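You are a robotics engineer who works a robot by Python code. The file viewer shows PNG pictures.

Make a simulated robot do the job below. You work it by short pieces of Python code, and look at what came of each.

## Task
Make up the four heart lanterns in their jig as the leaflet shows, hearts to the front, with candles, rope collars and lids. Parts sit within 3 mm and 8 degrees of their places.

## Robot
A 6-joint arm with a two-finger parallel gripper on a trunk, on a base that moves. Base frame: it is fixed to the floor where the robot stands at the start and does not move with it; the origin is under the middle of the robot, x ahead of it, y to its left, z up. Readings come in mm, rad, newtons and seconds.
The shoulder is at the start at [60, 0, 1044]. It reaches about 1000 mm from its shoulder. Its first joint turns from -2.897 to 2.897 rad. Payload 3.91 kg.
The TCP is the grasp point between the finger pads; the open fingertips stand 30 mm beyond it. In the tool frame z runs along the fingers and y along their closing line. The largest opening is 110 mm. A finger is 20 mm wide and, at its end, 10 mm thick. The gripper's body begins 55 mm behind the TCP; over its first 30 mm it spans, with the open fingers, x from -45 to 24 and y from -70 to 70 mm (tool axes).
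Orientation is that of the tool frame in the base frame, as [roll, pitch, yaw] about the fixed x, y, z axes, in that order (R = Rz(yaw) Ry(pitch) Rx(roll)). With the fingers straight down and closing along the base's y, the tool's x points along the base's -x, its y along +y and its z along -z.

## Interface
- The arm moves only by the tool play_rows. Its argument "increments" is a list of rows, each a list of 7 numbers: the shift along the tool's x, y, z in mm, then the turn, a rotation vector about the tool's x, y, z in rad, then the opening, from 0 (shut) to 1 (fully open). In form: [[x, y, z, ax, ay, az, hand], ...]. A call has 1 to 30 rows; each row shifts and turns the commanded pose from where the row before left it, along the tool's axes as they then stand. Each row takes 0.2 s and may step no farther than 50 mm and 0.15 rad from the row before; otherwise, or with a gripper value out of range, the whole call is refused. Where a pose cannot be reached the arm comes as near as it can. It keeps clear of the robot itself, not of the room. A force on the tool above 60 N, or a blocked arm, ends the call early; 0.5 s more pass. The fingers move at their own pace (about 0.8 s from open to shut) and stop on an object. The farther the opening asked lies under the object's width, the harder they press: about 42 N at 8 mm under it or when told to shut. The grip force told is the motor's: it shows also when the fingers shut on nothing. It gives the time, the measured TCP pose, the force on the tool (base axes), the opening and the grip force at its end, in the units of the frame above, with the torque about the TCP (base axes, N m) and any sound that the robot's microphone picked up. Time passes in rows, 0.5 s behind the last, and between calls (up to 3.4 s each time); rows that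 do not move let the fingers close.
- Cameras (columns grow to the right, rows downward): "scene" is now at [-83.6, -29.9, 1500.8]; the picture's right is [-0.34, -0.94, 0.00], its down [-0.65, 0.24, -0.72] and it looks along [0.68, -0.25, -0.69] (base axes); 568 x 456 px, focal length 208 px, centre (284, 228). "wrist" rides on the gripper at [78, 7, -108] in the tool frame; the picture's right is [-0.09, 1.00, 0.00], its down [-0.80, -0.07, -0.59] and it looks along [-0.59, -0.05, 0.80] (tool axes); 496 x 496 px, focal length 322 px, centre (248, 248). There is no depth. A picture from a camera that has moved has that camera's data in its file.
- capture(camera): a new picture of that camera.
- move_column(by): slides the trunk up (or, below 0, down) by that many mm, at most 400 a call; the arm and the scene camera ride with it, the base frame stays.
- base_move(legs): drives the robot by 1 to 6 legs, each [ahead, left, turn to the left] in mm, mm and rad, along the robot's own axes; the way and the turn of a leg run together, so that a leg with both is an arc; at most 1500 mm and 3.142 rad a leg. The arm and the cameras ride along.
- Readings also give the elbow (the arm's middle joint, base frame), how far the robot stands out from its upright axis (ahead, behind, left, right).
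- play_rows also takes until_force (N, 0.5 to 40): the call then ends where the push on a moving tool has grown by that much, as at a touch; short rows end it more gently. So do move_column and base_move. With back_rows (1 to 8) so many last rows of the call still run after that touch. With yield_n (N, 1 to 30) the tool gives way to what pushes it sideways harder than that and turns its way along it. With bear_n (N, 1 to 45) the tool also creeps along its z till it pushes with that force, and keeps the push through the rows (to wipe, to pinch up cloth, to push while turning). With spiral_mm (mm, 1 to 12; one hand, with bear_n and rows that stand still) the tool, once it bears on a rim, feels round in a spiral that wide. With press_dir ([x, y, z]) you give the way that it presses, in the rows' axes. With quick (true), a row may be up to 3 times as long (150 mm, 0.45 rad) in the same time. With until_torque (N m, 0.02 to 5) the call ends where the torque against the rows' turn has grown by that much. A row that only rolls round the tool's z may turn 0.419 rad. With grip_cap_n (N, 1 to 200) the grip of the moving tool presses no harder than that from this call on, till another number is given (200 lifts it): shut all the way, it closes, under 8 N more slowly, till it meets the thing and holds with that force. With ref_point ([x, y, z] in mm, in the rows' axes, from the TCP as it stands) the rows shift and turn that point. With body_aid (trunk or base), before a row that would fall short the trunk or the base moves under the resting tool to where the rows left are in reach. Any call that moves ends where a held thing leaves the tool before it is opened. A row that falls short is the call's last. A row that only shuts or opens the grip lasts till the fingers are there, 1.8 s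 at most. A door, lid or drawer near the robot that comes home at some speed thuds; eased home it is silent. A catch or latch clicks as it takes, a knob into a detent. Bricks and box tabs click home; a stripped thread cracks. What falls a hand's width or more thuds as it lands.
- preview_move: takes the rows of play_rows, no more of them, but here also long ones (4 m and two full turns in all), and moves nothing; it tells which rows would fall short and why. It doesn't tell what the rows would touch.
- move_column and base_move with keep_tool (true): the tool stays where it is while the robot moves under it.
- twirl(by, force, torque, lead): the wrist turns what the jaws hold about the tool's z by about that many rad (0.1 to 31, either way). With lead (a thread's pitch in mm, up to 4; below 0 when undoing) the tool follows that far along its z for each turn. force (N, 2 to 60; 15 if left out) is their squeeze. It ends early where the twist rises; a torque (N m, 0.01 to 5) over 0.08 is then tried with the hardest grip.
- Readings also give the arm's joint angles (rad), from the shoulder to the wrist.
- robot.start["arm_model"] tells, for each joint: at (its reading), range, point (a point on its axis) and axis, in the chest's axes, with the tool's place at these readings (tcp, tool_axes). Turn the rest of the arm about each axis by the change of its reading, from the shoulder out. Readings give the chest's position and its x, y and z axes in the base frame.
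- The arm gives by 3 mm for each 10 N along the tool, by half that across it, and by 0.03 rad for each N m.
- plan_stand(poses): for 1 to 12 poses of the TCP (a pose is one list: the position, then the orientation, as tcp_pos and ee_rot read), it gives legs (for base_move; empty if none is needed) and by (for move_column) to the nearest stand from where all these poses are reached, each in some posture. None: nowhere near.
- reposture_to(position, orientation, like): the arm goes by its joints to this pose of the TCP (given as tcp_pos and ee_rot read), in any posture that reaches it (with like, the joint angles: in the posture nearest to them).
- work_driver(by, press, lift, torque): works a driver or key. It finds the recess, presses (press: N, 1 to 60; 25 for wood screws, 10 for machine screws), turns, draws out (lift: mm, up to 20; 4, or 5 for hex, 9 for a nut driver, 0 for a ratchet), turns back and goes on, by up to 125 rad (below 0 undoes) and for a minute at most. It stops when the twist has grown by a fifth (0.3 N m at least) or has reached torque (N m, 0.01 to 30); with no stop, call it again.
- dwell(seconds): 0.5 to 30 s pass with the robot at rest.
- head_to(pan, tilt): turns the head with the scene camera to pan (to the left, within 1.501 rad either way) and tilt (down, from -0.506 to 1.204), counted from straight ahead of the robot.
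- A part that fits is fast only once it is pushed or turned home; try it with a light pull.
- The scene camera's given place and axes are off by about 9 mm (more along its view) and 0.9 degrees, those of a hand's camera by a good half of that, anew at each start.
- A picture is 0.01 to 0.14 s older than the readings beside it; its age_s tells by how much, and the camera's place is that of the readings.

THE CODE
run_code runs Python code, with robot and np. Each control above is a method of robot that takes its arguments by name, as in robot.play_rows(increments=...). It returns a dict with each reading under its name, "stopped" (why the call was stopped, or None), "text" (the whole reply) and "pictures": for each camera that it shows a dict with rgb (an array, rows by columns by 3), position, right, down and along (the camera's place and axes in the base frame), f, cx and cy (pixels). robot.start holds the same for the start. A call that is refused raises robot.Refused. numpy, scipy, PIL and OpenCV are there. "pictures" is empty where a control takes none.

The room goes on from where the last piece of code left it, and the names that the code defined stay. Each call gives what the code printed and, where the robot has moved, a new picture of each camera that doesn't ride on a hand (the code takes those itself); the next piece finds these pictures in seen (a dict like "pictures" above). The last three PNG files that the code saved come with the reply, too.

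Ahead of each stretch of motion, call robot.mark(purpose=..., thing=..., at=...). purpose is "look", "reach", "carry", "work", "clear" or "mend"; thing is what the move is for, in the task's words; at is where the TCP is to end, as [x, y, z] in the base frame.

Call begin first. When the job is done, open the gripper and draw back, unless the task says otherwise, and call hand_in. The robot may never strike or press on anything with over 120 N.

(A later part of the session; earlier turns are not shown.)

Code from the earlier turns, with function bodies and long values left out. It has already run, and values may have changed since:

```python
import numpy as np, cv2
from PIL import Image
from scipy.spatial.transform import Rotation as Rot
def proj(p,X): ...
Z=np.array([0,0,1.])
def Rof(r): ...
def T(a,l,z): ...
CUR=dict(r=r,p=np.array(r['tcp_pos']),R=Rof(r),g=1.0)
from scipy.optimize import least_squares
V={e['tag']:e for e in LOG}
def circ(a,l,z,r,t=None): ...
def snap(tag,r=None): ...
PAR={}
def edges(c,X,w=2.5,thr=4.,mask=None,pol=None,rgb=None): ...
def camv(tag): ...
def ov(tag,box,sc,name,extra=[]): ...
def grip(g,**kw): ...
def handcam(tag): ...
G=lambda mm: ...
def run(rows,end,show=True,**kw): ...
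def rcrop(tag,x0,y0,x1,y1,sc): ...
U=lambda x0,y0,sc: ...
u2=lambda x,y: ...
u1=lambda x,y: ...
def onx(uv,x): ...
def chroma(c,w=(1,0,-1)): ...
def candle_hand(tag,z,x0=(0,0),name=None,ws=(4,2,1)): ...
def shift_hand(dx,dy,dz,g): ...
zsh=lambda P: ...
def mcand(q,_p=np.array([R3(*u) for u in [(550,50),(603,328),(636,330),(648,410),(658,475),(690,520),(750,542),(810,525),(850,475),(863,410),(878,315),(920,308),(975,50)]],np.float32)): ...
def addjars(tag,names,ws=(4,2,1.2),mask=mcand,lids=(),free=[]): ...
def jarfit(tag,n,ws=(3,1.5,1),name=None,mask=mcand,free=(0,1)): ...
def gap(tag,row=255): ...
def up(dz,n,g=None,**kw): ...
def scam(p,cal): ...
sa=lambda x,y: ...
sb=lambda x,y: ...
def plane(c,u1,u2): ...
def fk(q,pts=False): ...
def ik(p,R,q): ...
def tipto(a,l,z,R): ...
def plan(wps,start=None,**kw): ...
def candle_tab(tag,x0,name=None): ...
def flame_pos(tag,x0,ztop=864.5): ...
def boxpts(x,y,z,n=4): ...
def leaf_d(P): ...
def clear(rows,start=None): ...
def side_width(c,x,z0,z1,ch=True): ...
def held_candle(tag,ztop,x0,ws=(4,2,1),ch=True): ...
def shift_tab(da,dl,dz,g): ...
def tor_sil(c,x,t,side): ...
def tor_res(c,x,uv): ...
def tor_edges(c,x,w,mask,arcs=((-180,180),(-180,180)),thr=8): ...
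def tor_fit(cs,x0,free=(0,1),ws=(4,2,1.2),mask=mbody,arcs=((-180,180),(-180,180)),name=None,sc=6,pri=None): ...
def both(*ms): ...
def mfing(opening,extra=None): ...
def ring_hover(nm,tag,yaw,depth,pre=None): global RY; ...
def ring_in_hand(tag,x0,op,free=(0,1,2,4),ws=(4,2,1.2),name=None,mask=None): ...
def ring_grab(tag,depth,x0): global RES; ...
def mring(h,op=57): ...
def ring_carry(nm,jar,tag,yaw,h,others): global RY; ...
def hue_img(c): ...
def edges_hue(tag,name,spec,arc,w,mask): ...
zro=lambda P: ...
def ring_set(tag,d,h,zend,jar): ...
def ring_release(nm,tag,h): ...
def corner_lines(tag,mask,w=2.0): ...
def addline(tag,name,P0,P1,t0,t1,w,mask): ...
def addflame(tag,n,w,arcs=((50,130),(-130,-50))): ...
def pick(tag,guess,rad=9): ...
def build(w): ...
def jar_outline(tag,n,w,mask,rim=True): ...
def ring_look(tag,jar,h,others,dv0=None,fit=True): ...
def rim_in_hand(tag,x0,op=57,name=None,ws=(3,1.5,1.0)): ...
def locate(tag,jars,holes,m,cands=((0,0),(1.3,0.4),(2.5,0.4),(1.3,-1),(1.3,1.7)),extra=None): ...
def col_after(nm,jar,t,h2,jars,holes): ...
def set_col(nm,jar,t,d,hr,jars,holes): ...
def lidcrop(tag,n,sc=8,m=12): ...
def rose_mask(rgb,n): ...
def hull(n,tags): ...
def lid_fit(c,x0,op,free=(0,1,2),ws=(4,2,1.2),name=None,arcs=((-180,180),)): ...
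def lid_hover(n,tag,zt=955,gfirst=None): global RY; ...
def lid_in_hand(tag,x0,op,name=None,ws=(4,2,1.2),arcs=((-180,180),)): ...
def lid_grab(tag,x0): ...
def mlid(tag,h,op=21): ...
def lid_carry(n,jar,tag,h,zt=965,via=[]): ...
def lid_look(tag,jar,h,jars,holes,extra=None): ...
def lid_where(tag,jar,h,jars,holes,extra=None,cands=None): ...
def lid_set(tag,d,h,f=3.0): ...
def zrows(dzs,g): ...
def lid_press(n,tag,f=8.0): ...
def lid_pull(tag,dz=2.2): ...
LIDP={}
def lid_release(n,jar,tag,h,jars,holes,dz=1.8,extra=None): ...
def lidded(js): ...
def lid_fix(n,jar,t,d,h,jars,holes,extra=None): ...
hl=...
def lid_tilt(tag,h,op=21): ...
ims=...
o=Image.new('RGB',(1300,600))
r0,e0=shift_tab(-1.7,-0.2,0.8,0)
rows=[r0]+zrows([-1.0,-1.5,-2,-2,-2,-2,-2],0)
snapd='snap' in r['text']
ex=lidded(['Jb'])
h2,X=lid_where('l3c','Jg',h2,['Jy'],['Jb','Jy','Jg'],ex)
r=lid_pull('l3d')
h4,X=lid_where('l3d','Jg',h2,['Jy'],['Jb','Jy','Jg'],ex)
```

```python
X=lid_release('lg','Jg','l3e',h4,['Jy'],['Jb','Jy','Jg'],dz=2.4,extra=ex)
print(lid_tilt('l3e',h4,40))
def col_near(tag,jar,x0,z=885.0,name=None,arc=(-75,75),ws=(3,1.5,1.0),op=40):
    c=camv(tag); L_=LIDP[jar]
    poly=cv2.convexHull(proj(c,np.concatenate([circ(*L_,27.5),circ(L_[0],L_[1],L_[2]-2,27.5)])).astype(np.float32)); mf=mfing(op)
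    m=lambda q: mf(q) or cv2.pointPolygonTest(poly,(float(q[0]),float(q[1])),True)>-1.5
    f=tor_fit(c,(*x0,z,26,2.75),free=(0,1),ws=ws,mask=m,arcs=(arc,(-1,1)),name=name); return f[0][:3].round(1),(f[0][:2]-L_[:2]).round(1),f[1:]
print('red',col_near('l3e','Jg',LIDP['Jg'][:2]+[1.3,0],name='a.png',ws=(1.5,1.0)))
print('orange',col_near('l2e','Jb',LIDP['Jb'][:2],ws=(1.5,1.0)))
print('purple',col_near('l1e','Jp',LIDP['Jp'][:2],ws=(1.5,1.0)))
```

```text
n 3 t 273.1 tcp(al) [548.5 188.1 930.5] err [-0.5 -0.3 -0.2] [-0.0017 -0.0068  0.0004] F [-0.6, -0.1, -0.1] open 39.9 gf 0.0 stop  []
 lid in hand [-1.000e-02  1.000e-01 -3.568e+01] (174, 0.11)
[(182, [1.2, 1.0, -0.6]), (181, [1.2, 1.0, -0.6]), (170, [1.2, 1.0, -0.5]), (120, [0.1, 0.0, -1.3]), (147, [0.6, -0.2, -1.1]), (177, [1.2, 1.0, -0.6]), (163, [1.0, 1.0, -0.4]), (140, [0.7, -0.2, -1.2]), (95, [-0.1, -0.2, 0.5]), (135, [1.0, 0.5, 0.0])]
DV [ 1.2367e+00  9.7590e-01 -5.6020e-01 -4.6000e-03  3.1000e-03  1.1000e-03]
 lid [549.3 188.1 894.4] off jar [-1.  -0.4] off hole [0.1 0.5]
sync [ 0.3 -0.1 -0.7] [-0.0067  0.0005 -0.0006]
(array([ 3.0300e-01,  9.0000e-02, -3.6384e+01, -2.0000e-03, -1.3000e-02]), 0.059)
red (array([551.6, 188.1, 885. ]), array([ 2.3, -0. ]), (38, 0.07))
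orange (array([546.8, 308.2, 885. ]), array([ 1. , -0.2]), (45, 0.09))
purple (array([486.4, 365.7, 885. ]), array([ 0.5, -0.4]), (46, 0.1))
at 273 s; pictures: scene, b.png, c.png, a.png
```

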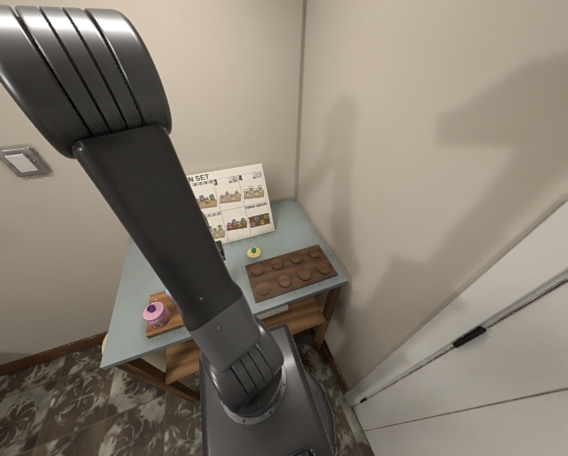

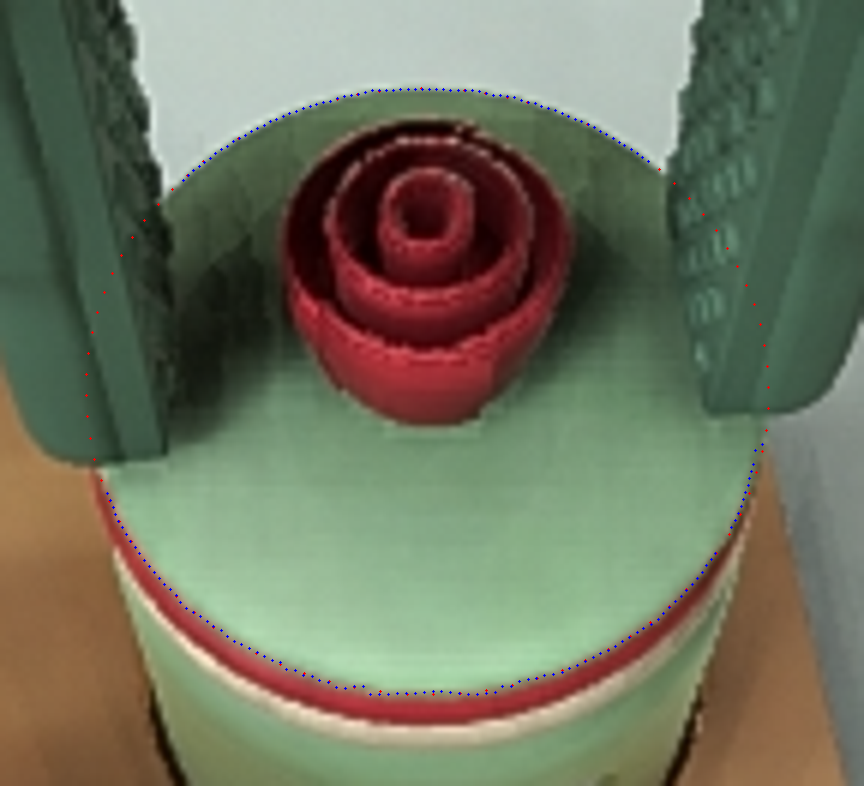

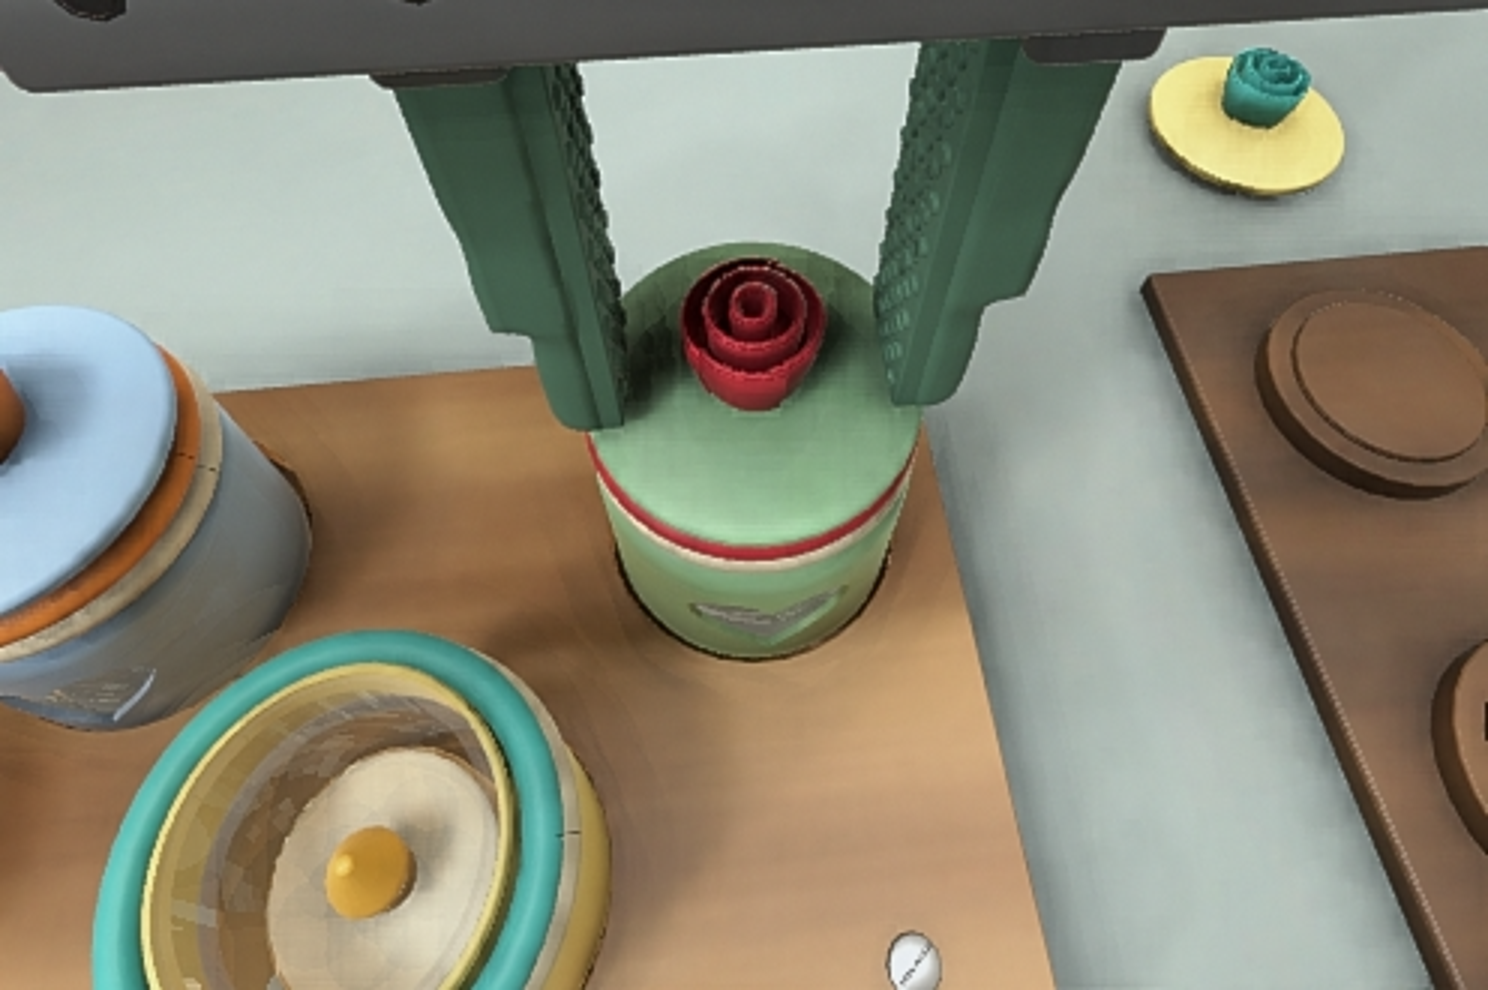

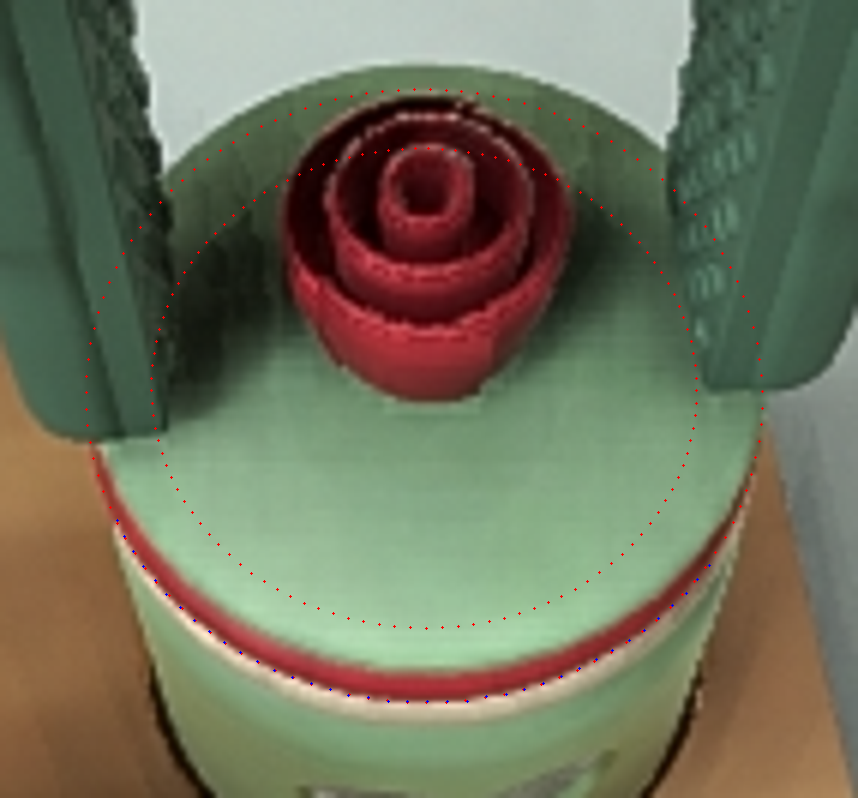

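```python
LIDP['Jg']=np.array([549.6,188.1,893.7])
x=lid_hover('ly','l4a',zt=970)
```

```text
{'right': (233, 'body', [664.0, 31.0, 885.0]), 'back': (237, 'arm', [664.0, 31.0, 885.0]), 'leaflet': (83, 'fing', [664.0, 31.0, 885.0])} q [ 0.07  0.72  0.    1.73 -0.    0.69 -0.07]
n 9 t 275.4 tcp(al) [665.   29.3 883.1] err [ 1.3 -1.5 -1.9] [ 0.0018 -0.0059  0.0004] F [0.6, 0.1, -0.5] open 39.9 gf 0.1 stop  []
lid [662.7  28.9 824.3] (209, 0.2) z free [662.9  28.9 823.6] tool [665.2  28.  882.3]
at 275 s; pictures: scene, b.png, a.png
```

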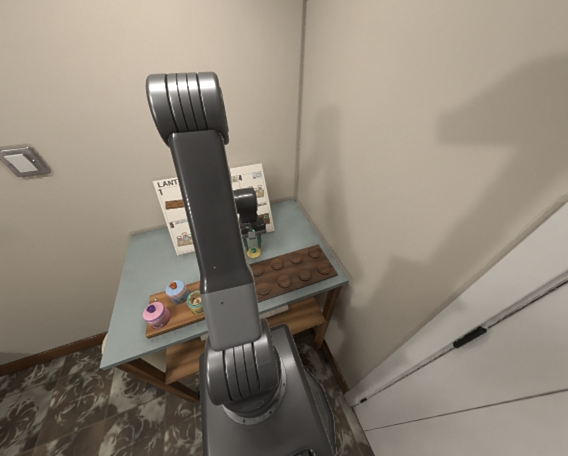

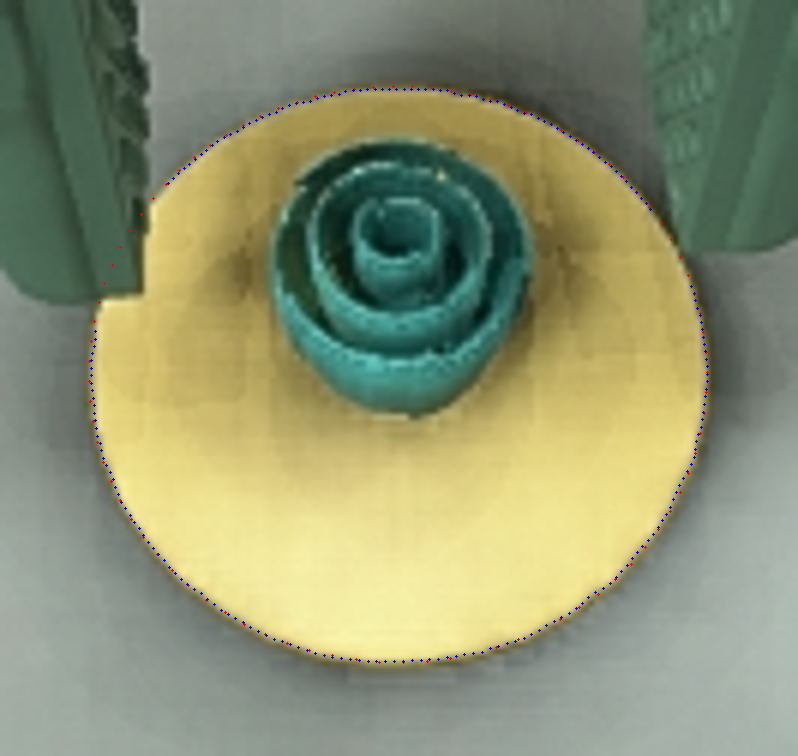

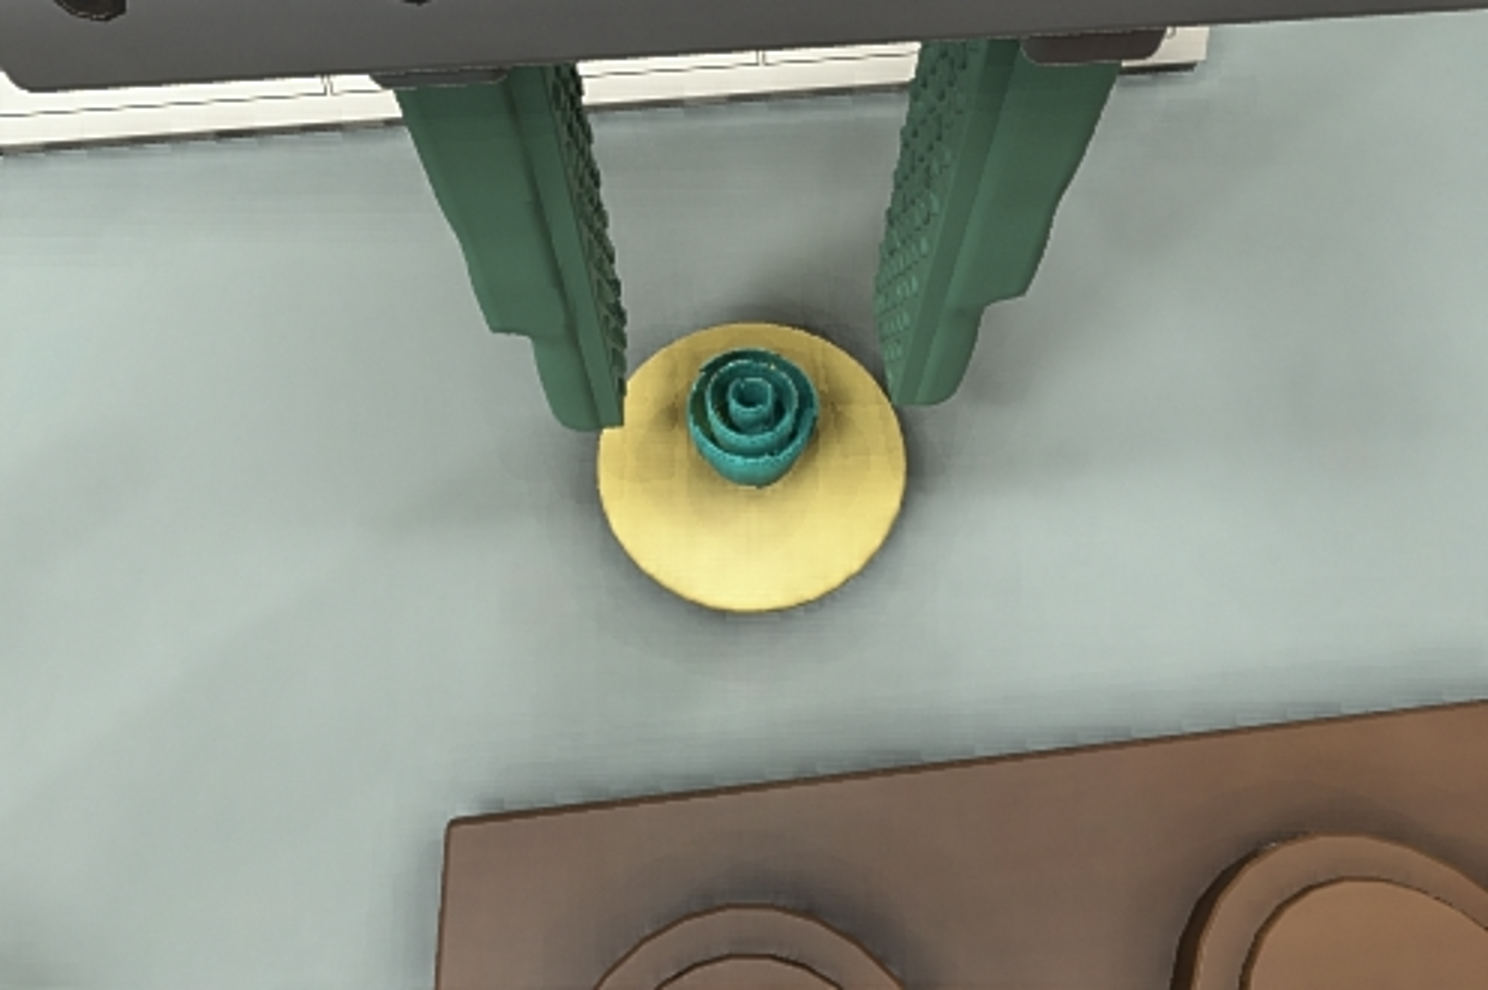

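```python
hl=lid_grab('l4a',x)
if CUR['g']==0:
    hl=lid_carry('ly','Jy','l4b',hl,zt=978)
    ex=lidded(['Jb','Jg','Jp'])
    d=lid_look('l4b','Jy',hl,['Jy'],['Jb','Jy','Jg','Jp'],extra=ex); print(lid_tilt('l4b',hl))
```

```text
lid in hand [ -2.39   0.64 -58.76] (217, 0.12)
sync [ 1.4 -2.1 -2.3] [ 0.0022 -0.0045 -0.0002]
n 3 t 277.0 tcp(al) [662.5  32.1 860.6] err [ 0.1  1.9 -0.6] [ 0.0018 -0.0059  0.0004] F [-0.6, 0.3, 1.0] open 39.9 gf 0.0 stop  []
 lid in hand [  0.56  -2.71 -35.72] (178, 0.11)
NOT GRIPPED
at 277 s; pictures: scene, b.png, a.png
```

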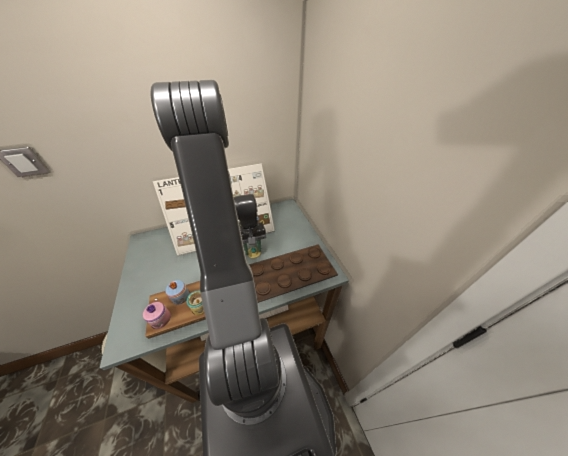

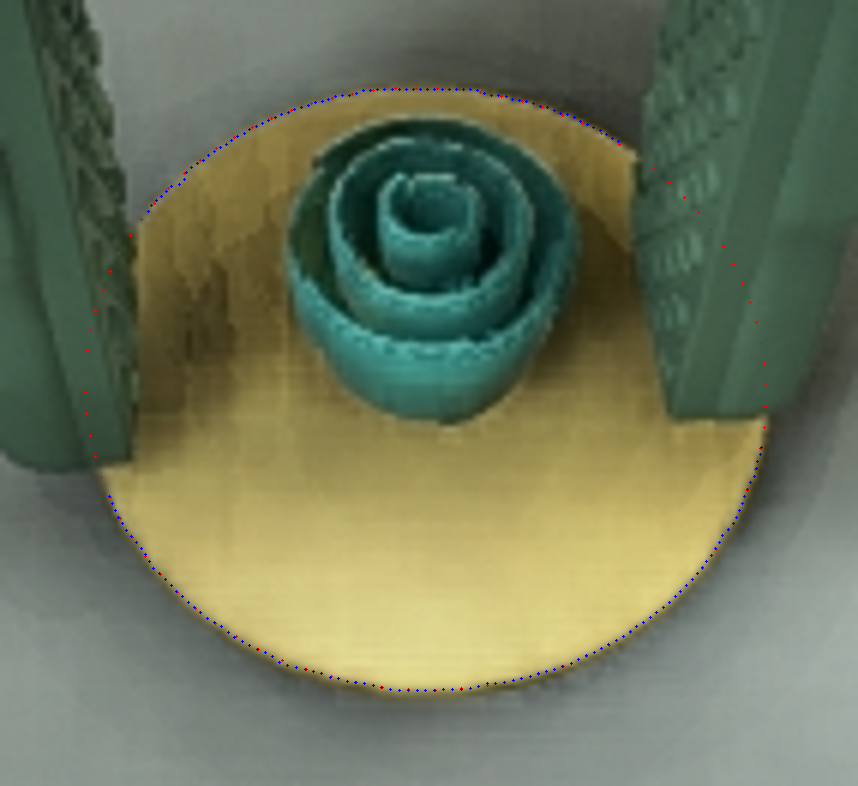

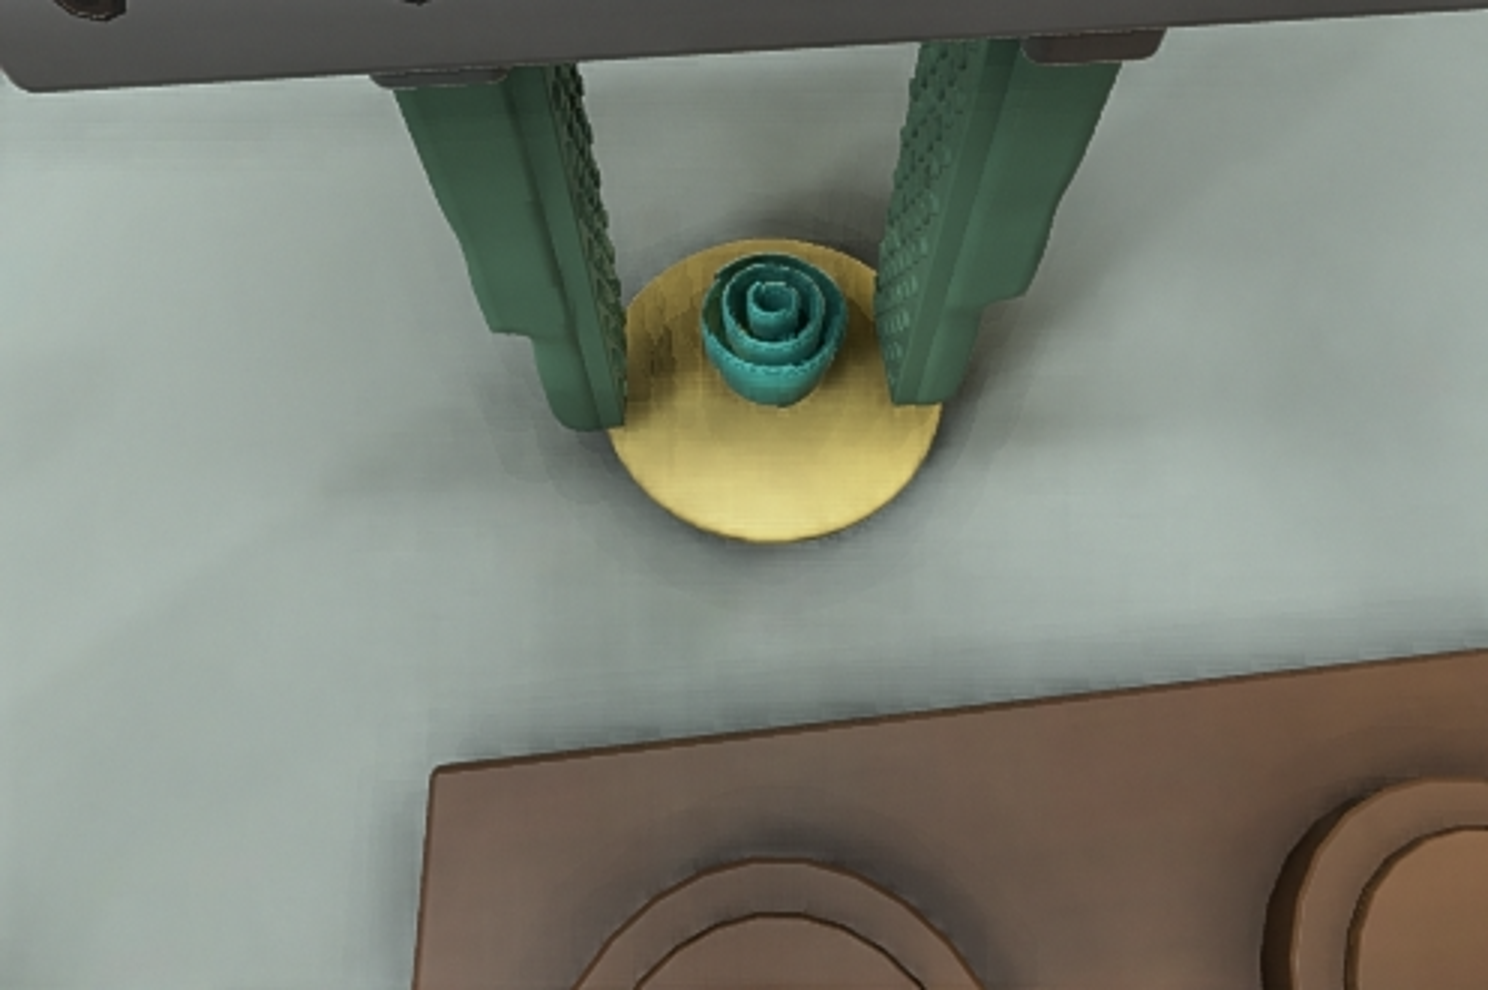

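```python
row,end=shift_tab(0.2,-1.6,0,0.0)
r=run([row,[0,0,0,0,0,0,0.0]],end,grip_cap_n=15); snap('l4a3')
hl=lid_in_hand('l4a3',(0.5,0,-36),21,name='b.png'); print(lid_tilt('l4a3',hl))
if 18<r['opening']<22:
    hl=lid_carry('ly','Jy','l4b',hl,zt=978)
    ex=lidded(['Jb','Jg','Jp'])
    d=lid_look('l4b','Jy',hl,['Jy'],['Jb','Jy','Jg','Jp'],extra=ex); print(lid_tilt('l4b',hl))
```

```text
n 2 t 278.4 tcp(al) [663.4  30.  862.1] err [0.8 1.5 0.9] [ 0.0043 -0.0015 -0.0006] F [0.1, -0.1, -0.1] open 24.5 gf 0.1 stop  []
 lid in hand [  0.21   0.04 -36.18] (185, 0.15)
(array([ 3.13e-01,  3.40e-02, -3.64e+01, -1.90e-02, -7.00e-03]), 0.034)
at 279 s; pictures: scene, b.png
```

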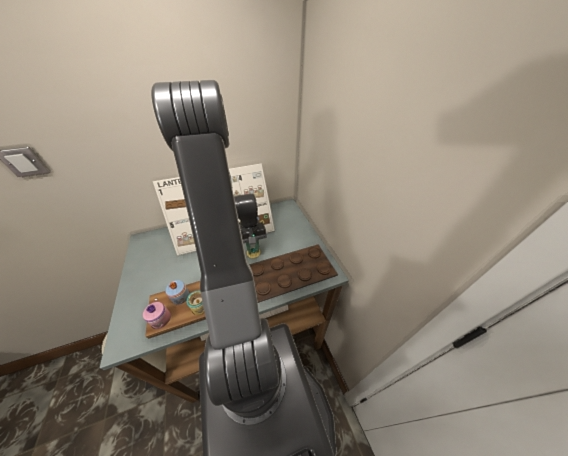

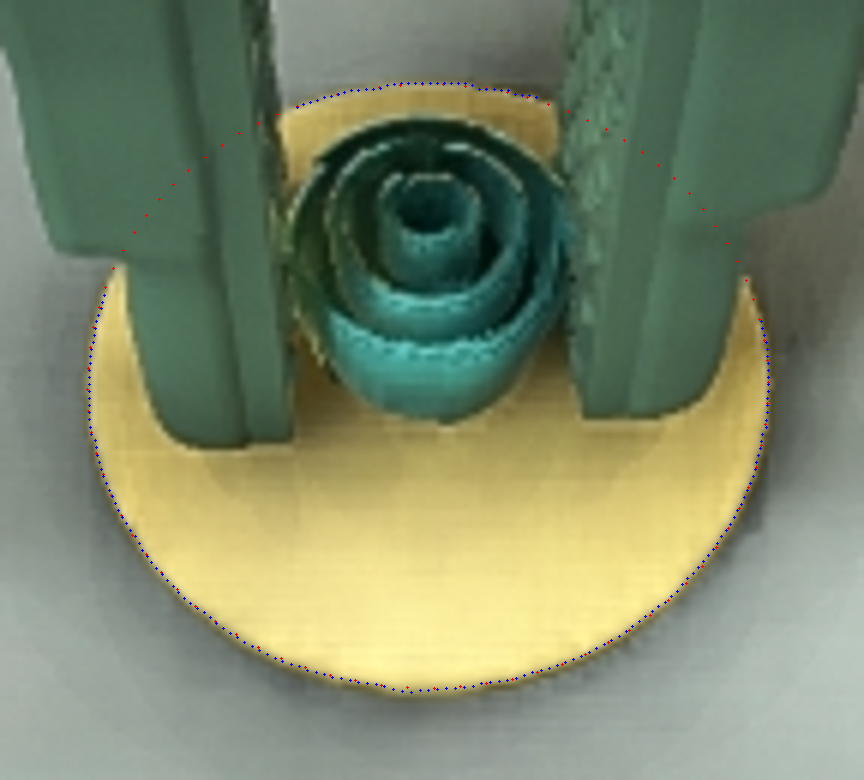

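```python
rc=robot.capture(camera='wrist'); print({k:v for k,v in rc.items() if k not in('pictures',)})
snap('l4a4'); hl=lid_in_hand('l4a4',hl,21,name='b.png'); print(lid_tilt('l4a4',hl))
ims=[Image.fromarray(V[t]['p']['rgb'][190:310,180:310]).resize((650,600),Image.BICUBIC).rotate(180) for t in ('l3b','l4a4')]
o=Image.new('RGB',(1300,600)); o.paste(ims[0],(0,0)); o.paste(ims[1],(650,0)); o.save('a.png')
```

```text
{'stopped': None, 'text': 'taken', 'taken': ''}
 lid in hand [  0.21   0.04 -36.18] (185, 0.15)
(array([ 3.1300e-01,  3.5000e-02, -3.6398e+01, -1.9000e-02, -7.0000e-03]), 0.034)
at 279 s; pictures: b.png, a.png
```

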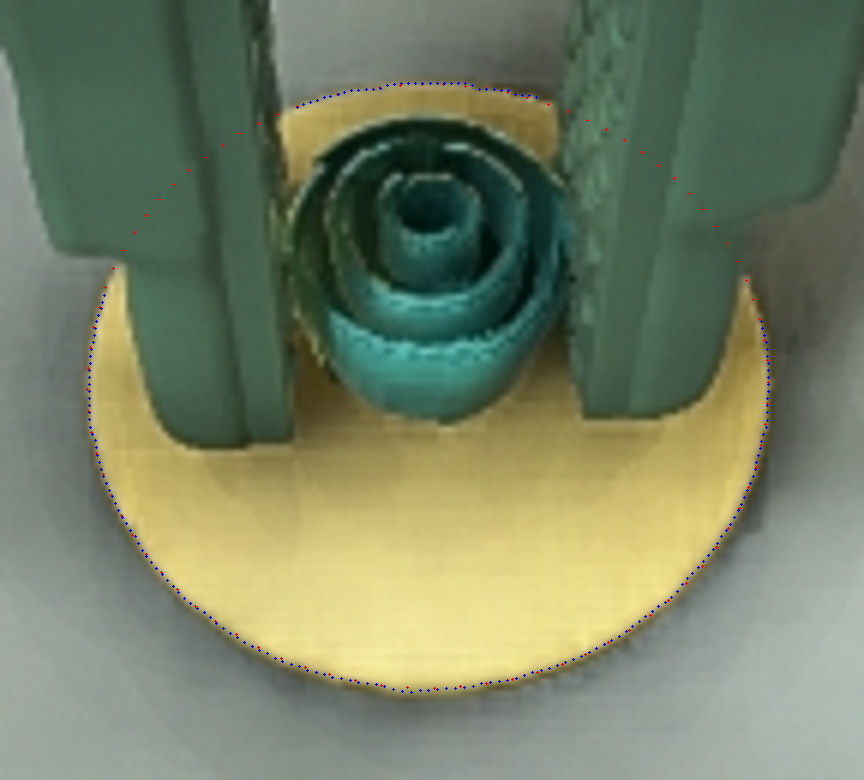

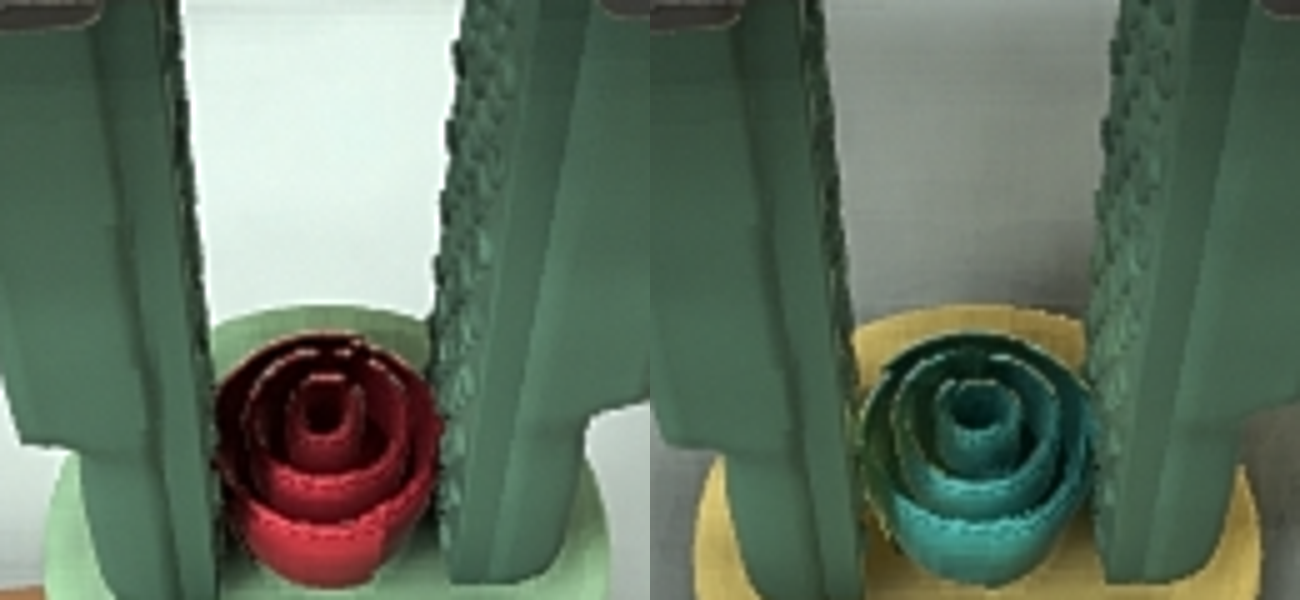

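```python
r=grip(0.0,grip_cap_n=15); snap('l4a5'); hl=lid_in_hand('l4a5',hl,21)
if 18<r['opening']<22 and r['gripper_force']>8:
    hl=lid_carry('ly','Jy','l4b',hl,zt=978)
    ex=lidded(['Jb','Jg','Jp'])
    d=lid_look('l4b','Jy',hl,['Jy'],['Jb','Jy','Jg','Jp'],extra=ex); print(lid_tilt('l4b',hl))
```

```text
n 1 t 279.2 tcp(al) [663.3  30.1 862.3] err [0.7 1.6 1.1] [ 0.0043 -0.0015 -0.0006] F [0.7, -0.6, 2.4] open 20.1 gf 12.0 stop  []
 lid in hand [  0.2    0.04 -36.26] (185, 0.14)
sync [1.1 1.6 0.4] [ 0.003  -0.0005 -0.0008]
{'right': (231, 'body', [663.0, 29.0, 944.0]), 'back': (238, 'arm', [663.0, 29.0, 877.0]), 'leaflet': (79, 'fing', [663.0, 29.0, 877.0])} q [-0.67  0.3   0.    2.14 -0.    0.7   0.67]
n 12 t 282.4 tcp(al) [486.5 248.6 955.9] err [-2.2  2.3 -0.4] [ 0.0018 -0.0027 -0.0006] F [0.1, -0.1, -0.4] open 20.1 gf 12.2 stop  []
 lid in hand [  0.2    0.05 -36.33] (184, 0.21)
[(262, [1.2, -0.3, -0.2]), (256, [1.7, -0.0, 0.0]), (260, [1.2, -0.3, -0.2]), (253, [1.1, -0.2, -0.2]), (262, [1.2, -0.3, -0.2]), (257, [1.7, -0.0, 0.0]), (258, [1.2, -0.3, -0.2]), (260, [1.7, -0.1, 0.0]), (204, [0.7, 0.1, -0.3]), (261, [1.7, -0.0, 0.0])]
DV [ 1.1652 -0.2787 -0.1923 -0.0012 -0.0032  0.0012]
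{'holeJb': (34, 0.15), 'holeJy': (37, 0.19), 'holeJg': (25, 0.12), 'holeJp': (45, 0.17), 'lidJb': (56, 0.12), 'lidJg': (41, 0.2), 'lidJp': (48, 0.14)}
 lid [487.5 248.2 918.1] jar [488.9 246.3] tilt [3.5 0.2] tool [487.2 248.1 954.4] read [486.5 248.6 955.9] cmd [488.7 246.3 956.3]
 shift [ 1.36 -1.85]
(array([ 3.10e-01,  5.50e-02, -3.66e+01, -1.40e-02, -1.30e-02]), 0.076)
at 282 s; pictures: scene, b.png, a.png
```

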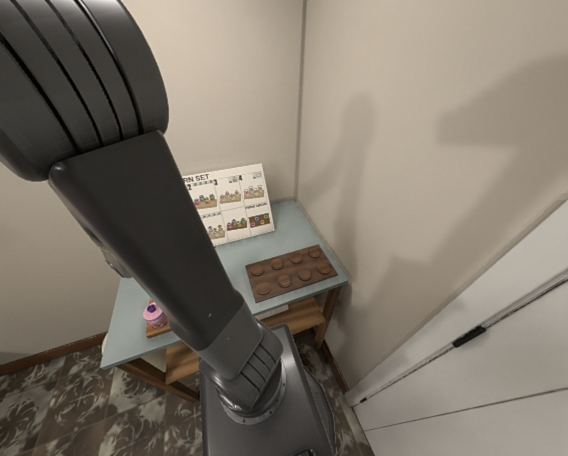

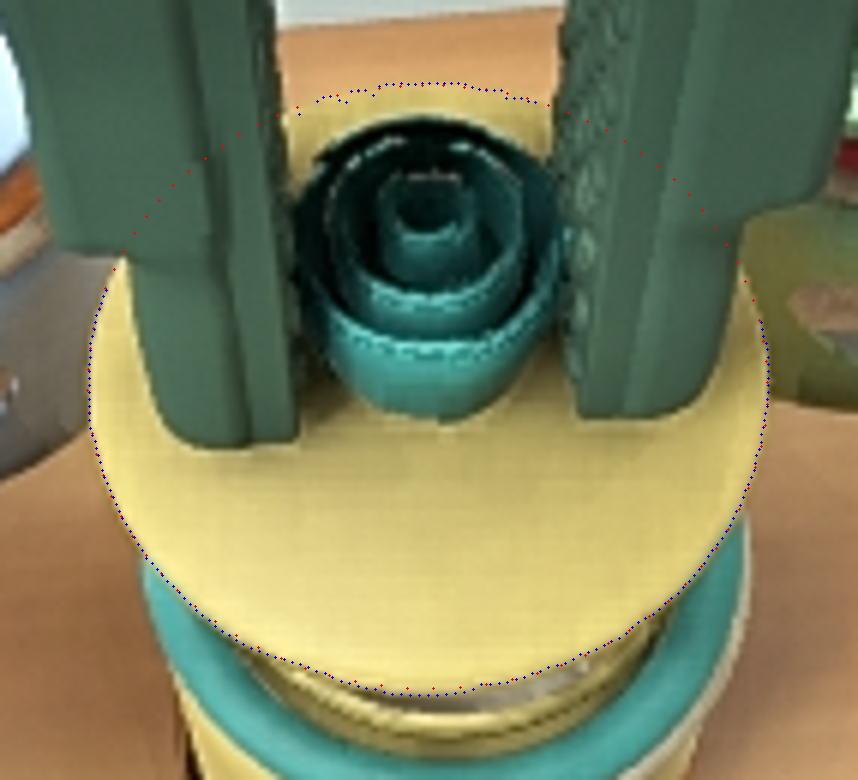

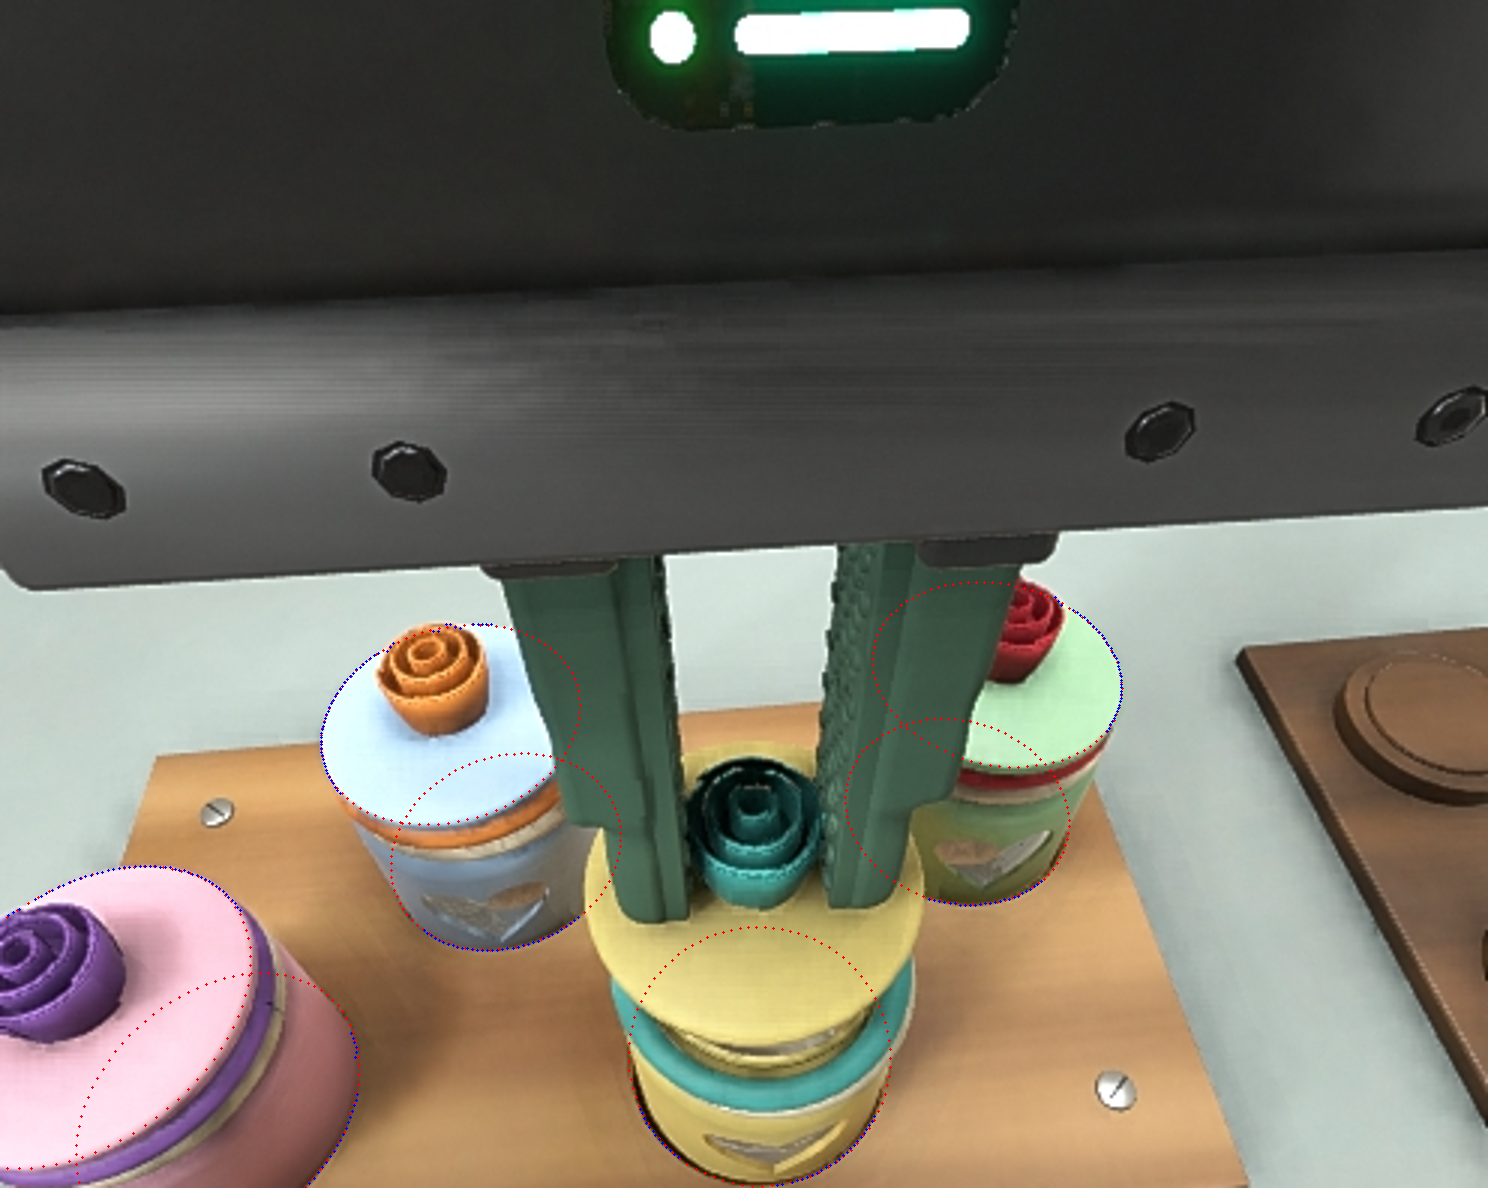

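```python
h4,mf=lid_fix('ly','Jy','l4',np.array([0.86,-1.65]),hl,[],['Jb','Jy','Jg','Jp'],extra=ex); print(mf)
```

```text
sync [-1.5  1.8 -1.8] [-0.0009 -0.0034 -0.0009]
n 11 t 284.9 tcp(al) [487.7 246.2 931.2] err [-0.9  0.3  9.9] [ 0.0025 -0.0008 -0.0006] F [-0.3, 0.3, -1.9] open 20.1 gf 12.4 stop stopped in row 10: the force on the tool changed by as much as was asked; the commanded po ['heard: snap']
 lid in hand [  0.14   0.05 -36.28] (185, 0.14)
[(273, [0.7, 0.3, -0.8]), (273, [0.7, 0.3, -0.8]), (272, [0.7, 0.3, -0.8]), (273, [0.7, 0.3, -0.8]), (274, [0.7, 0.3, -0.8]), (273, [0.7, 0.3, -0.8]), (270, [0.7, 0.3, -0.8]), (273, [0.7, 0.3, -0.8]), (276, [0.7, 0.3, -0.8]), (273, [0.7, 0.3, -0.8])]
DV [ 7.421e-01  2.928e-01 -8.028e-01  9.000e-04 -1.800e-03  3.000e-04]
 lid [488.3 246.8 894.3] off [-0.6  0.5] z by reading 894.9
n 6 t 286.1 tcp(al) [487.7 245.5 932.1] err [-0.9 -0.3  8.1] [ 0.0043 -0.0015 -0.0006] F [0.0, 2.0, 2.2] open 20.1 gf 11.8 stop stopped in row 3: the force on the tool changed by as much as was asked; the commanded pos []
['contact_force: [0.0, 2.0, 2.2]', 'gripper_force: 11.8', "stopped in row 3: the force on the tool changed by as much as was asked; the commanded pose now lies on the row's line, as far along as the tool got"]
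 lid in hand [  0.14   0.08 -36.44] (185, 0.12)
[(281, [-0.7, 0.8, -0.1]), (283, [-0.7, 0.8, -0.1]), (281, [-0.7, 0.8, -0.1]), (281, [-0.7, 0.8, -0.1]), (283, [-0.7, 0.8, -0.1]), (283, [-0.7, 0.8, -0.1]), (281, [-0.7, 0.8, -0.1]), (283, [-0.7, 0.8, -0.1]), (281, [-0.7, 0.8, -0.1]), (284, [-0.7, 0.8, -0.1])]
DV [-6.579e-01  8.315e-01 -8.640e-02 -4.000e-04 -2.800e-03  5.000e-04]
 lid [488.7 246.4 894.1] off [-0.2  0.1] z by reading 895.7
n 5 t 287.1 tcp(al) [488.5 245.6 933.4] err [-0.1 -0.2 -0.9] [ 0.0025 -0.0008 -0.0006] F [0.3, 0.3, -1.4] open 20.1 gf 12.2 stop  []
['mean force: [-0.26, 0.07, -1.54]']
 lid in hand [  0.18   0.08 -36.59] (183, 0.12)
[(282, [-0.1, 0.6, -0.0]), (282, [-0.1, 0.6, -0.0]), (282, [-0.1, 0.6, -0.0]), (284, [-0.1, 0.5, 0.0]), (282, [-0.1, 0.6, -0.0]), (282, [-0.1, 0.6, -0.0]), (284, [-0.1, 0.5, 0.0]), (282, [-0.1, 0.6, -0.0]), (282, [-0.1, 0.6, -0.0]), (282, [-0.1, 0.6, -0.0])]
DV [-7.960e-02  5.572e-01 -5.000e-04 -6.000e-04 -2.400e-03 -0.000e+00]
 lid [488.8 246.4 895.5] off [-0.1  0.1] z by reading 896.8
[-0.26, 0.07, -1.54]
at 287 s; pictures: scene, b.png, a.png
```

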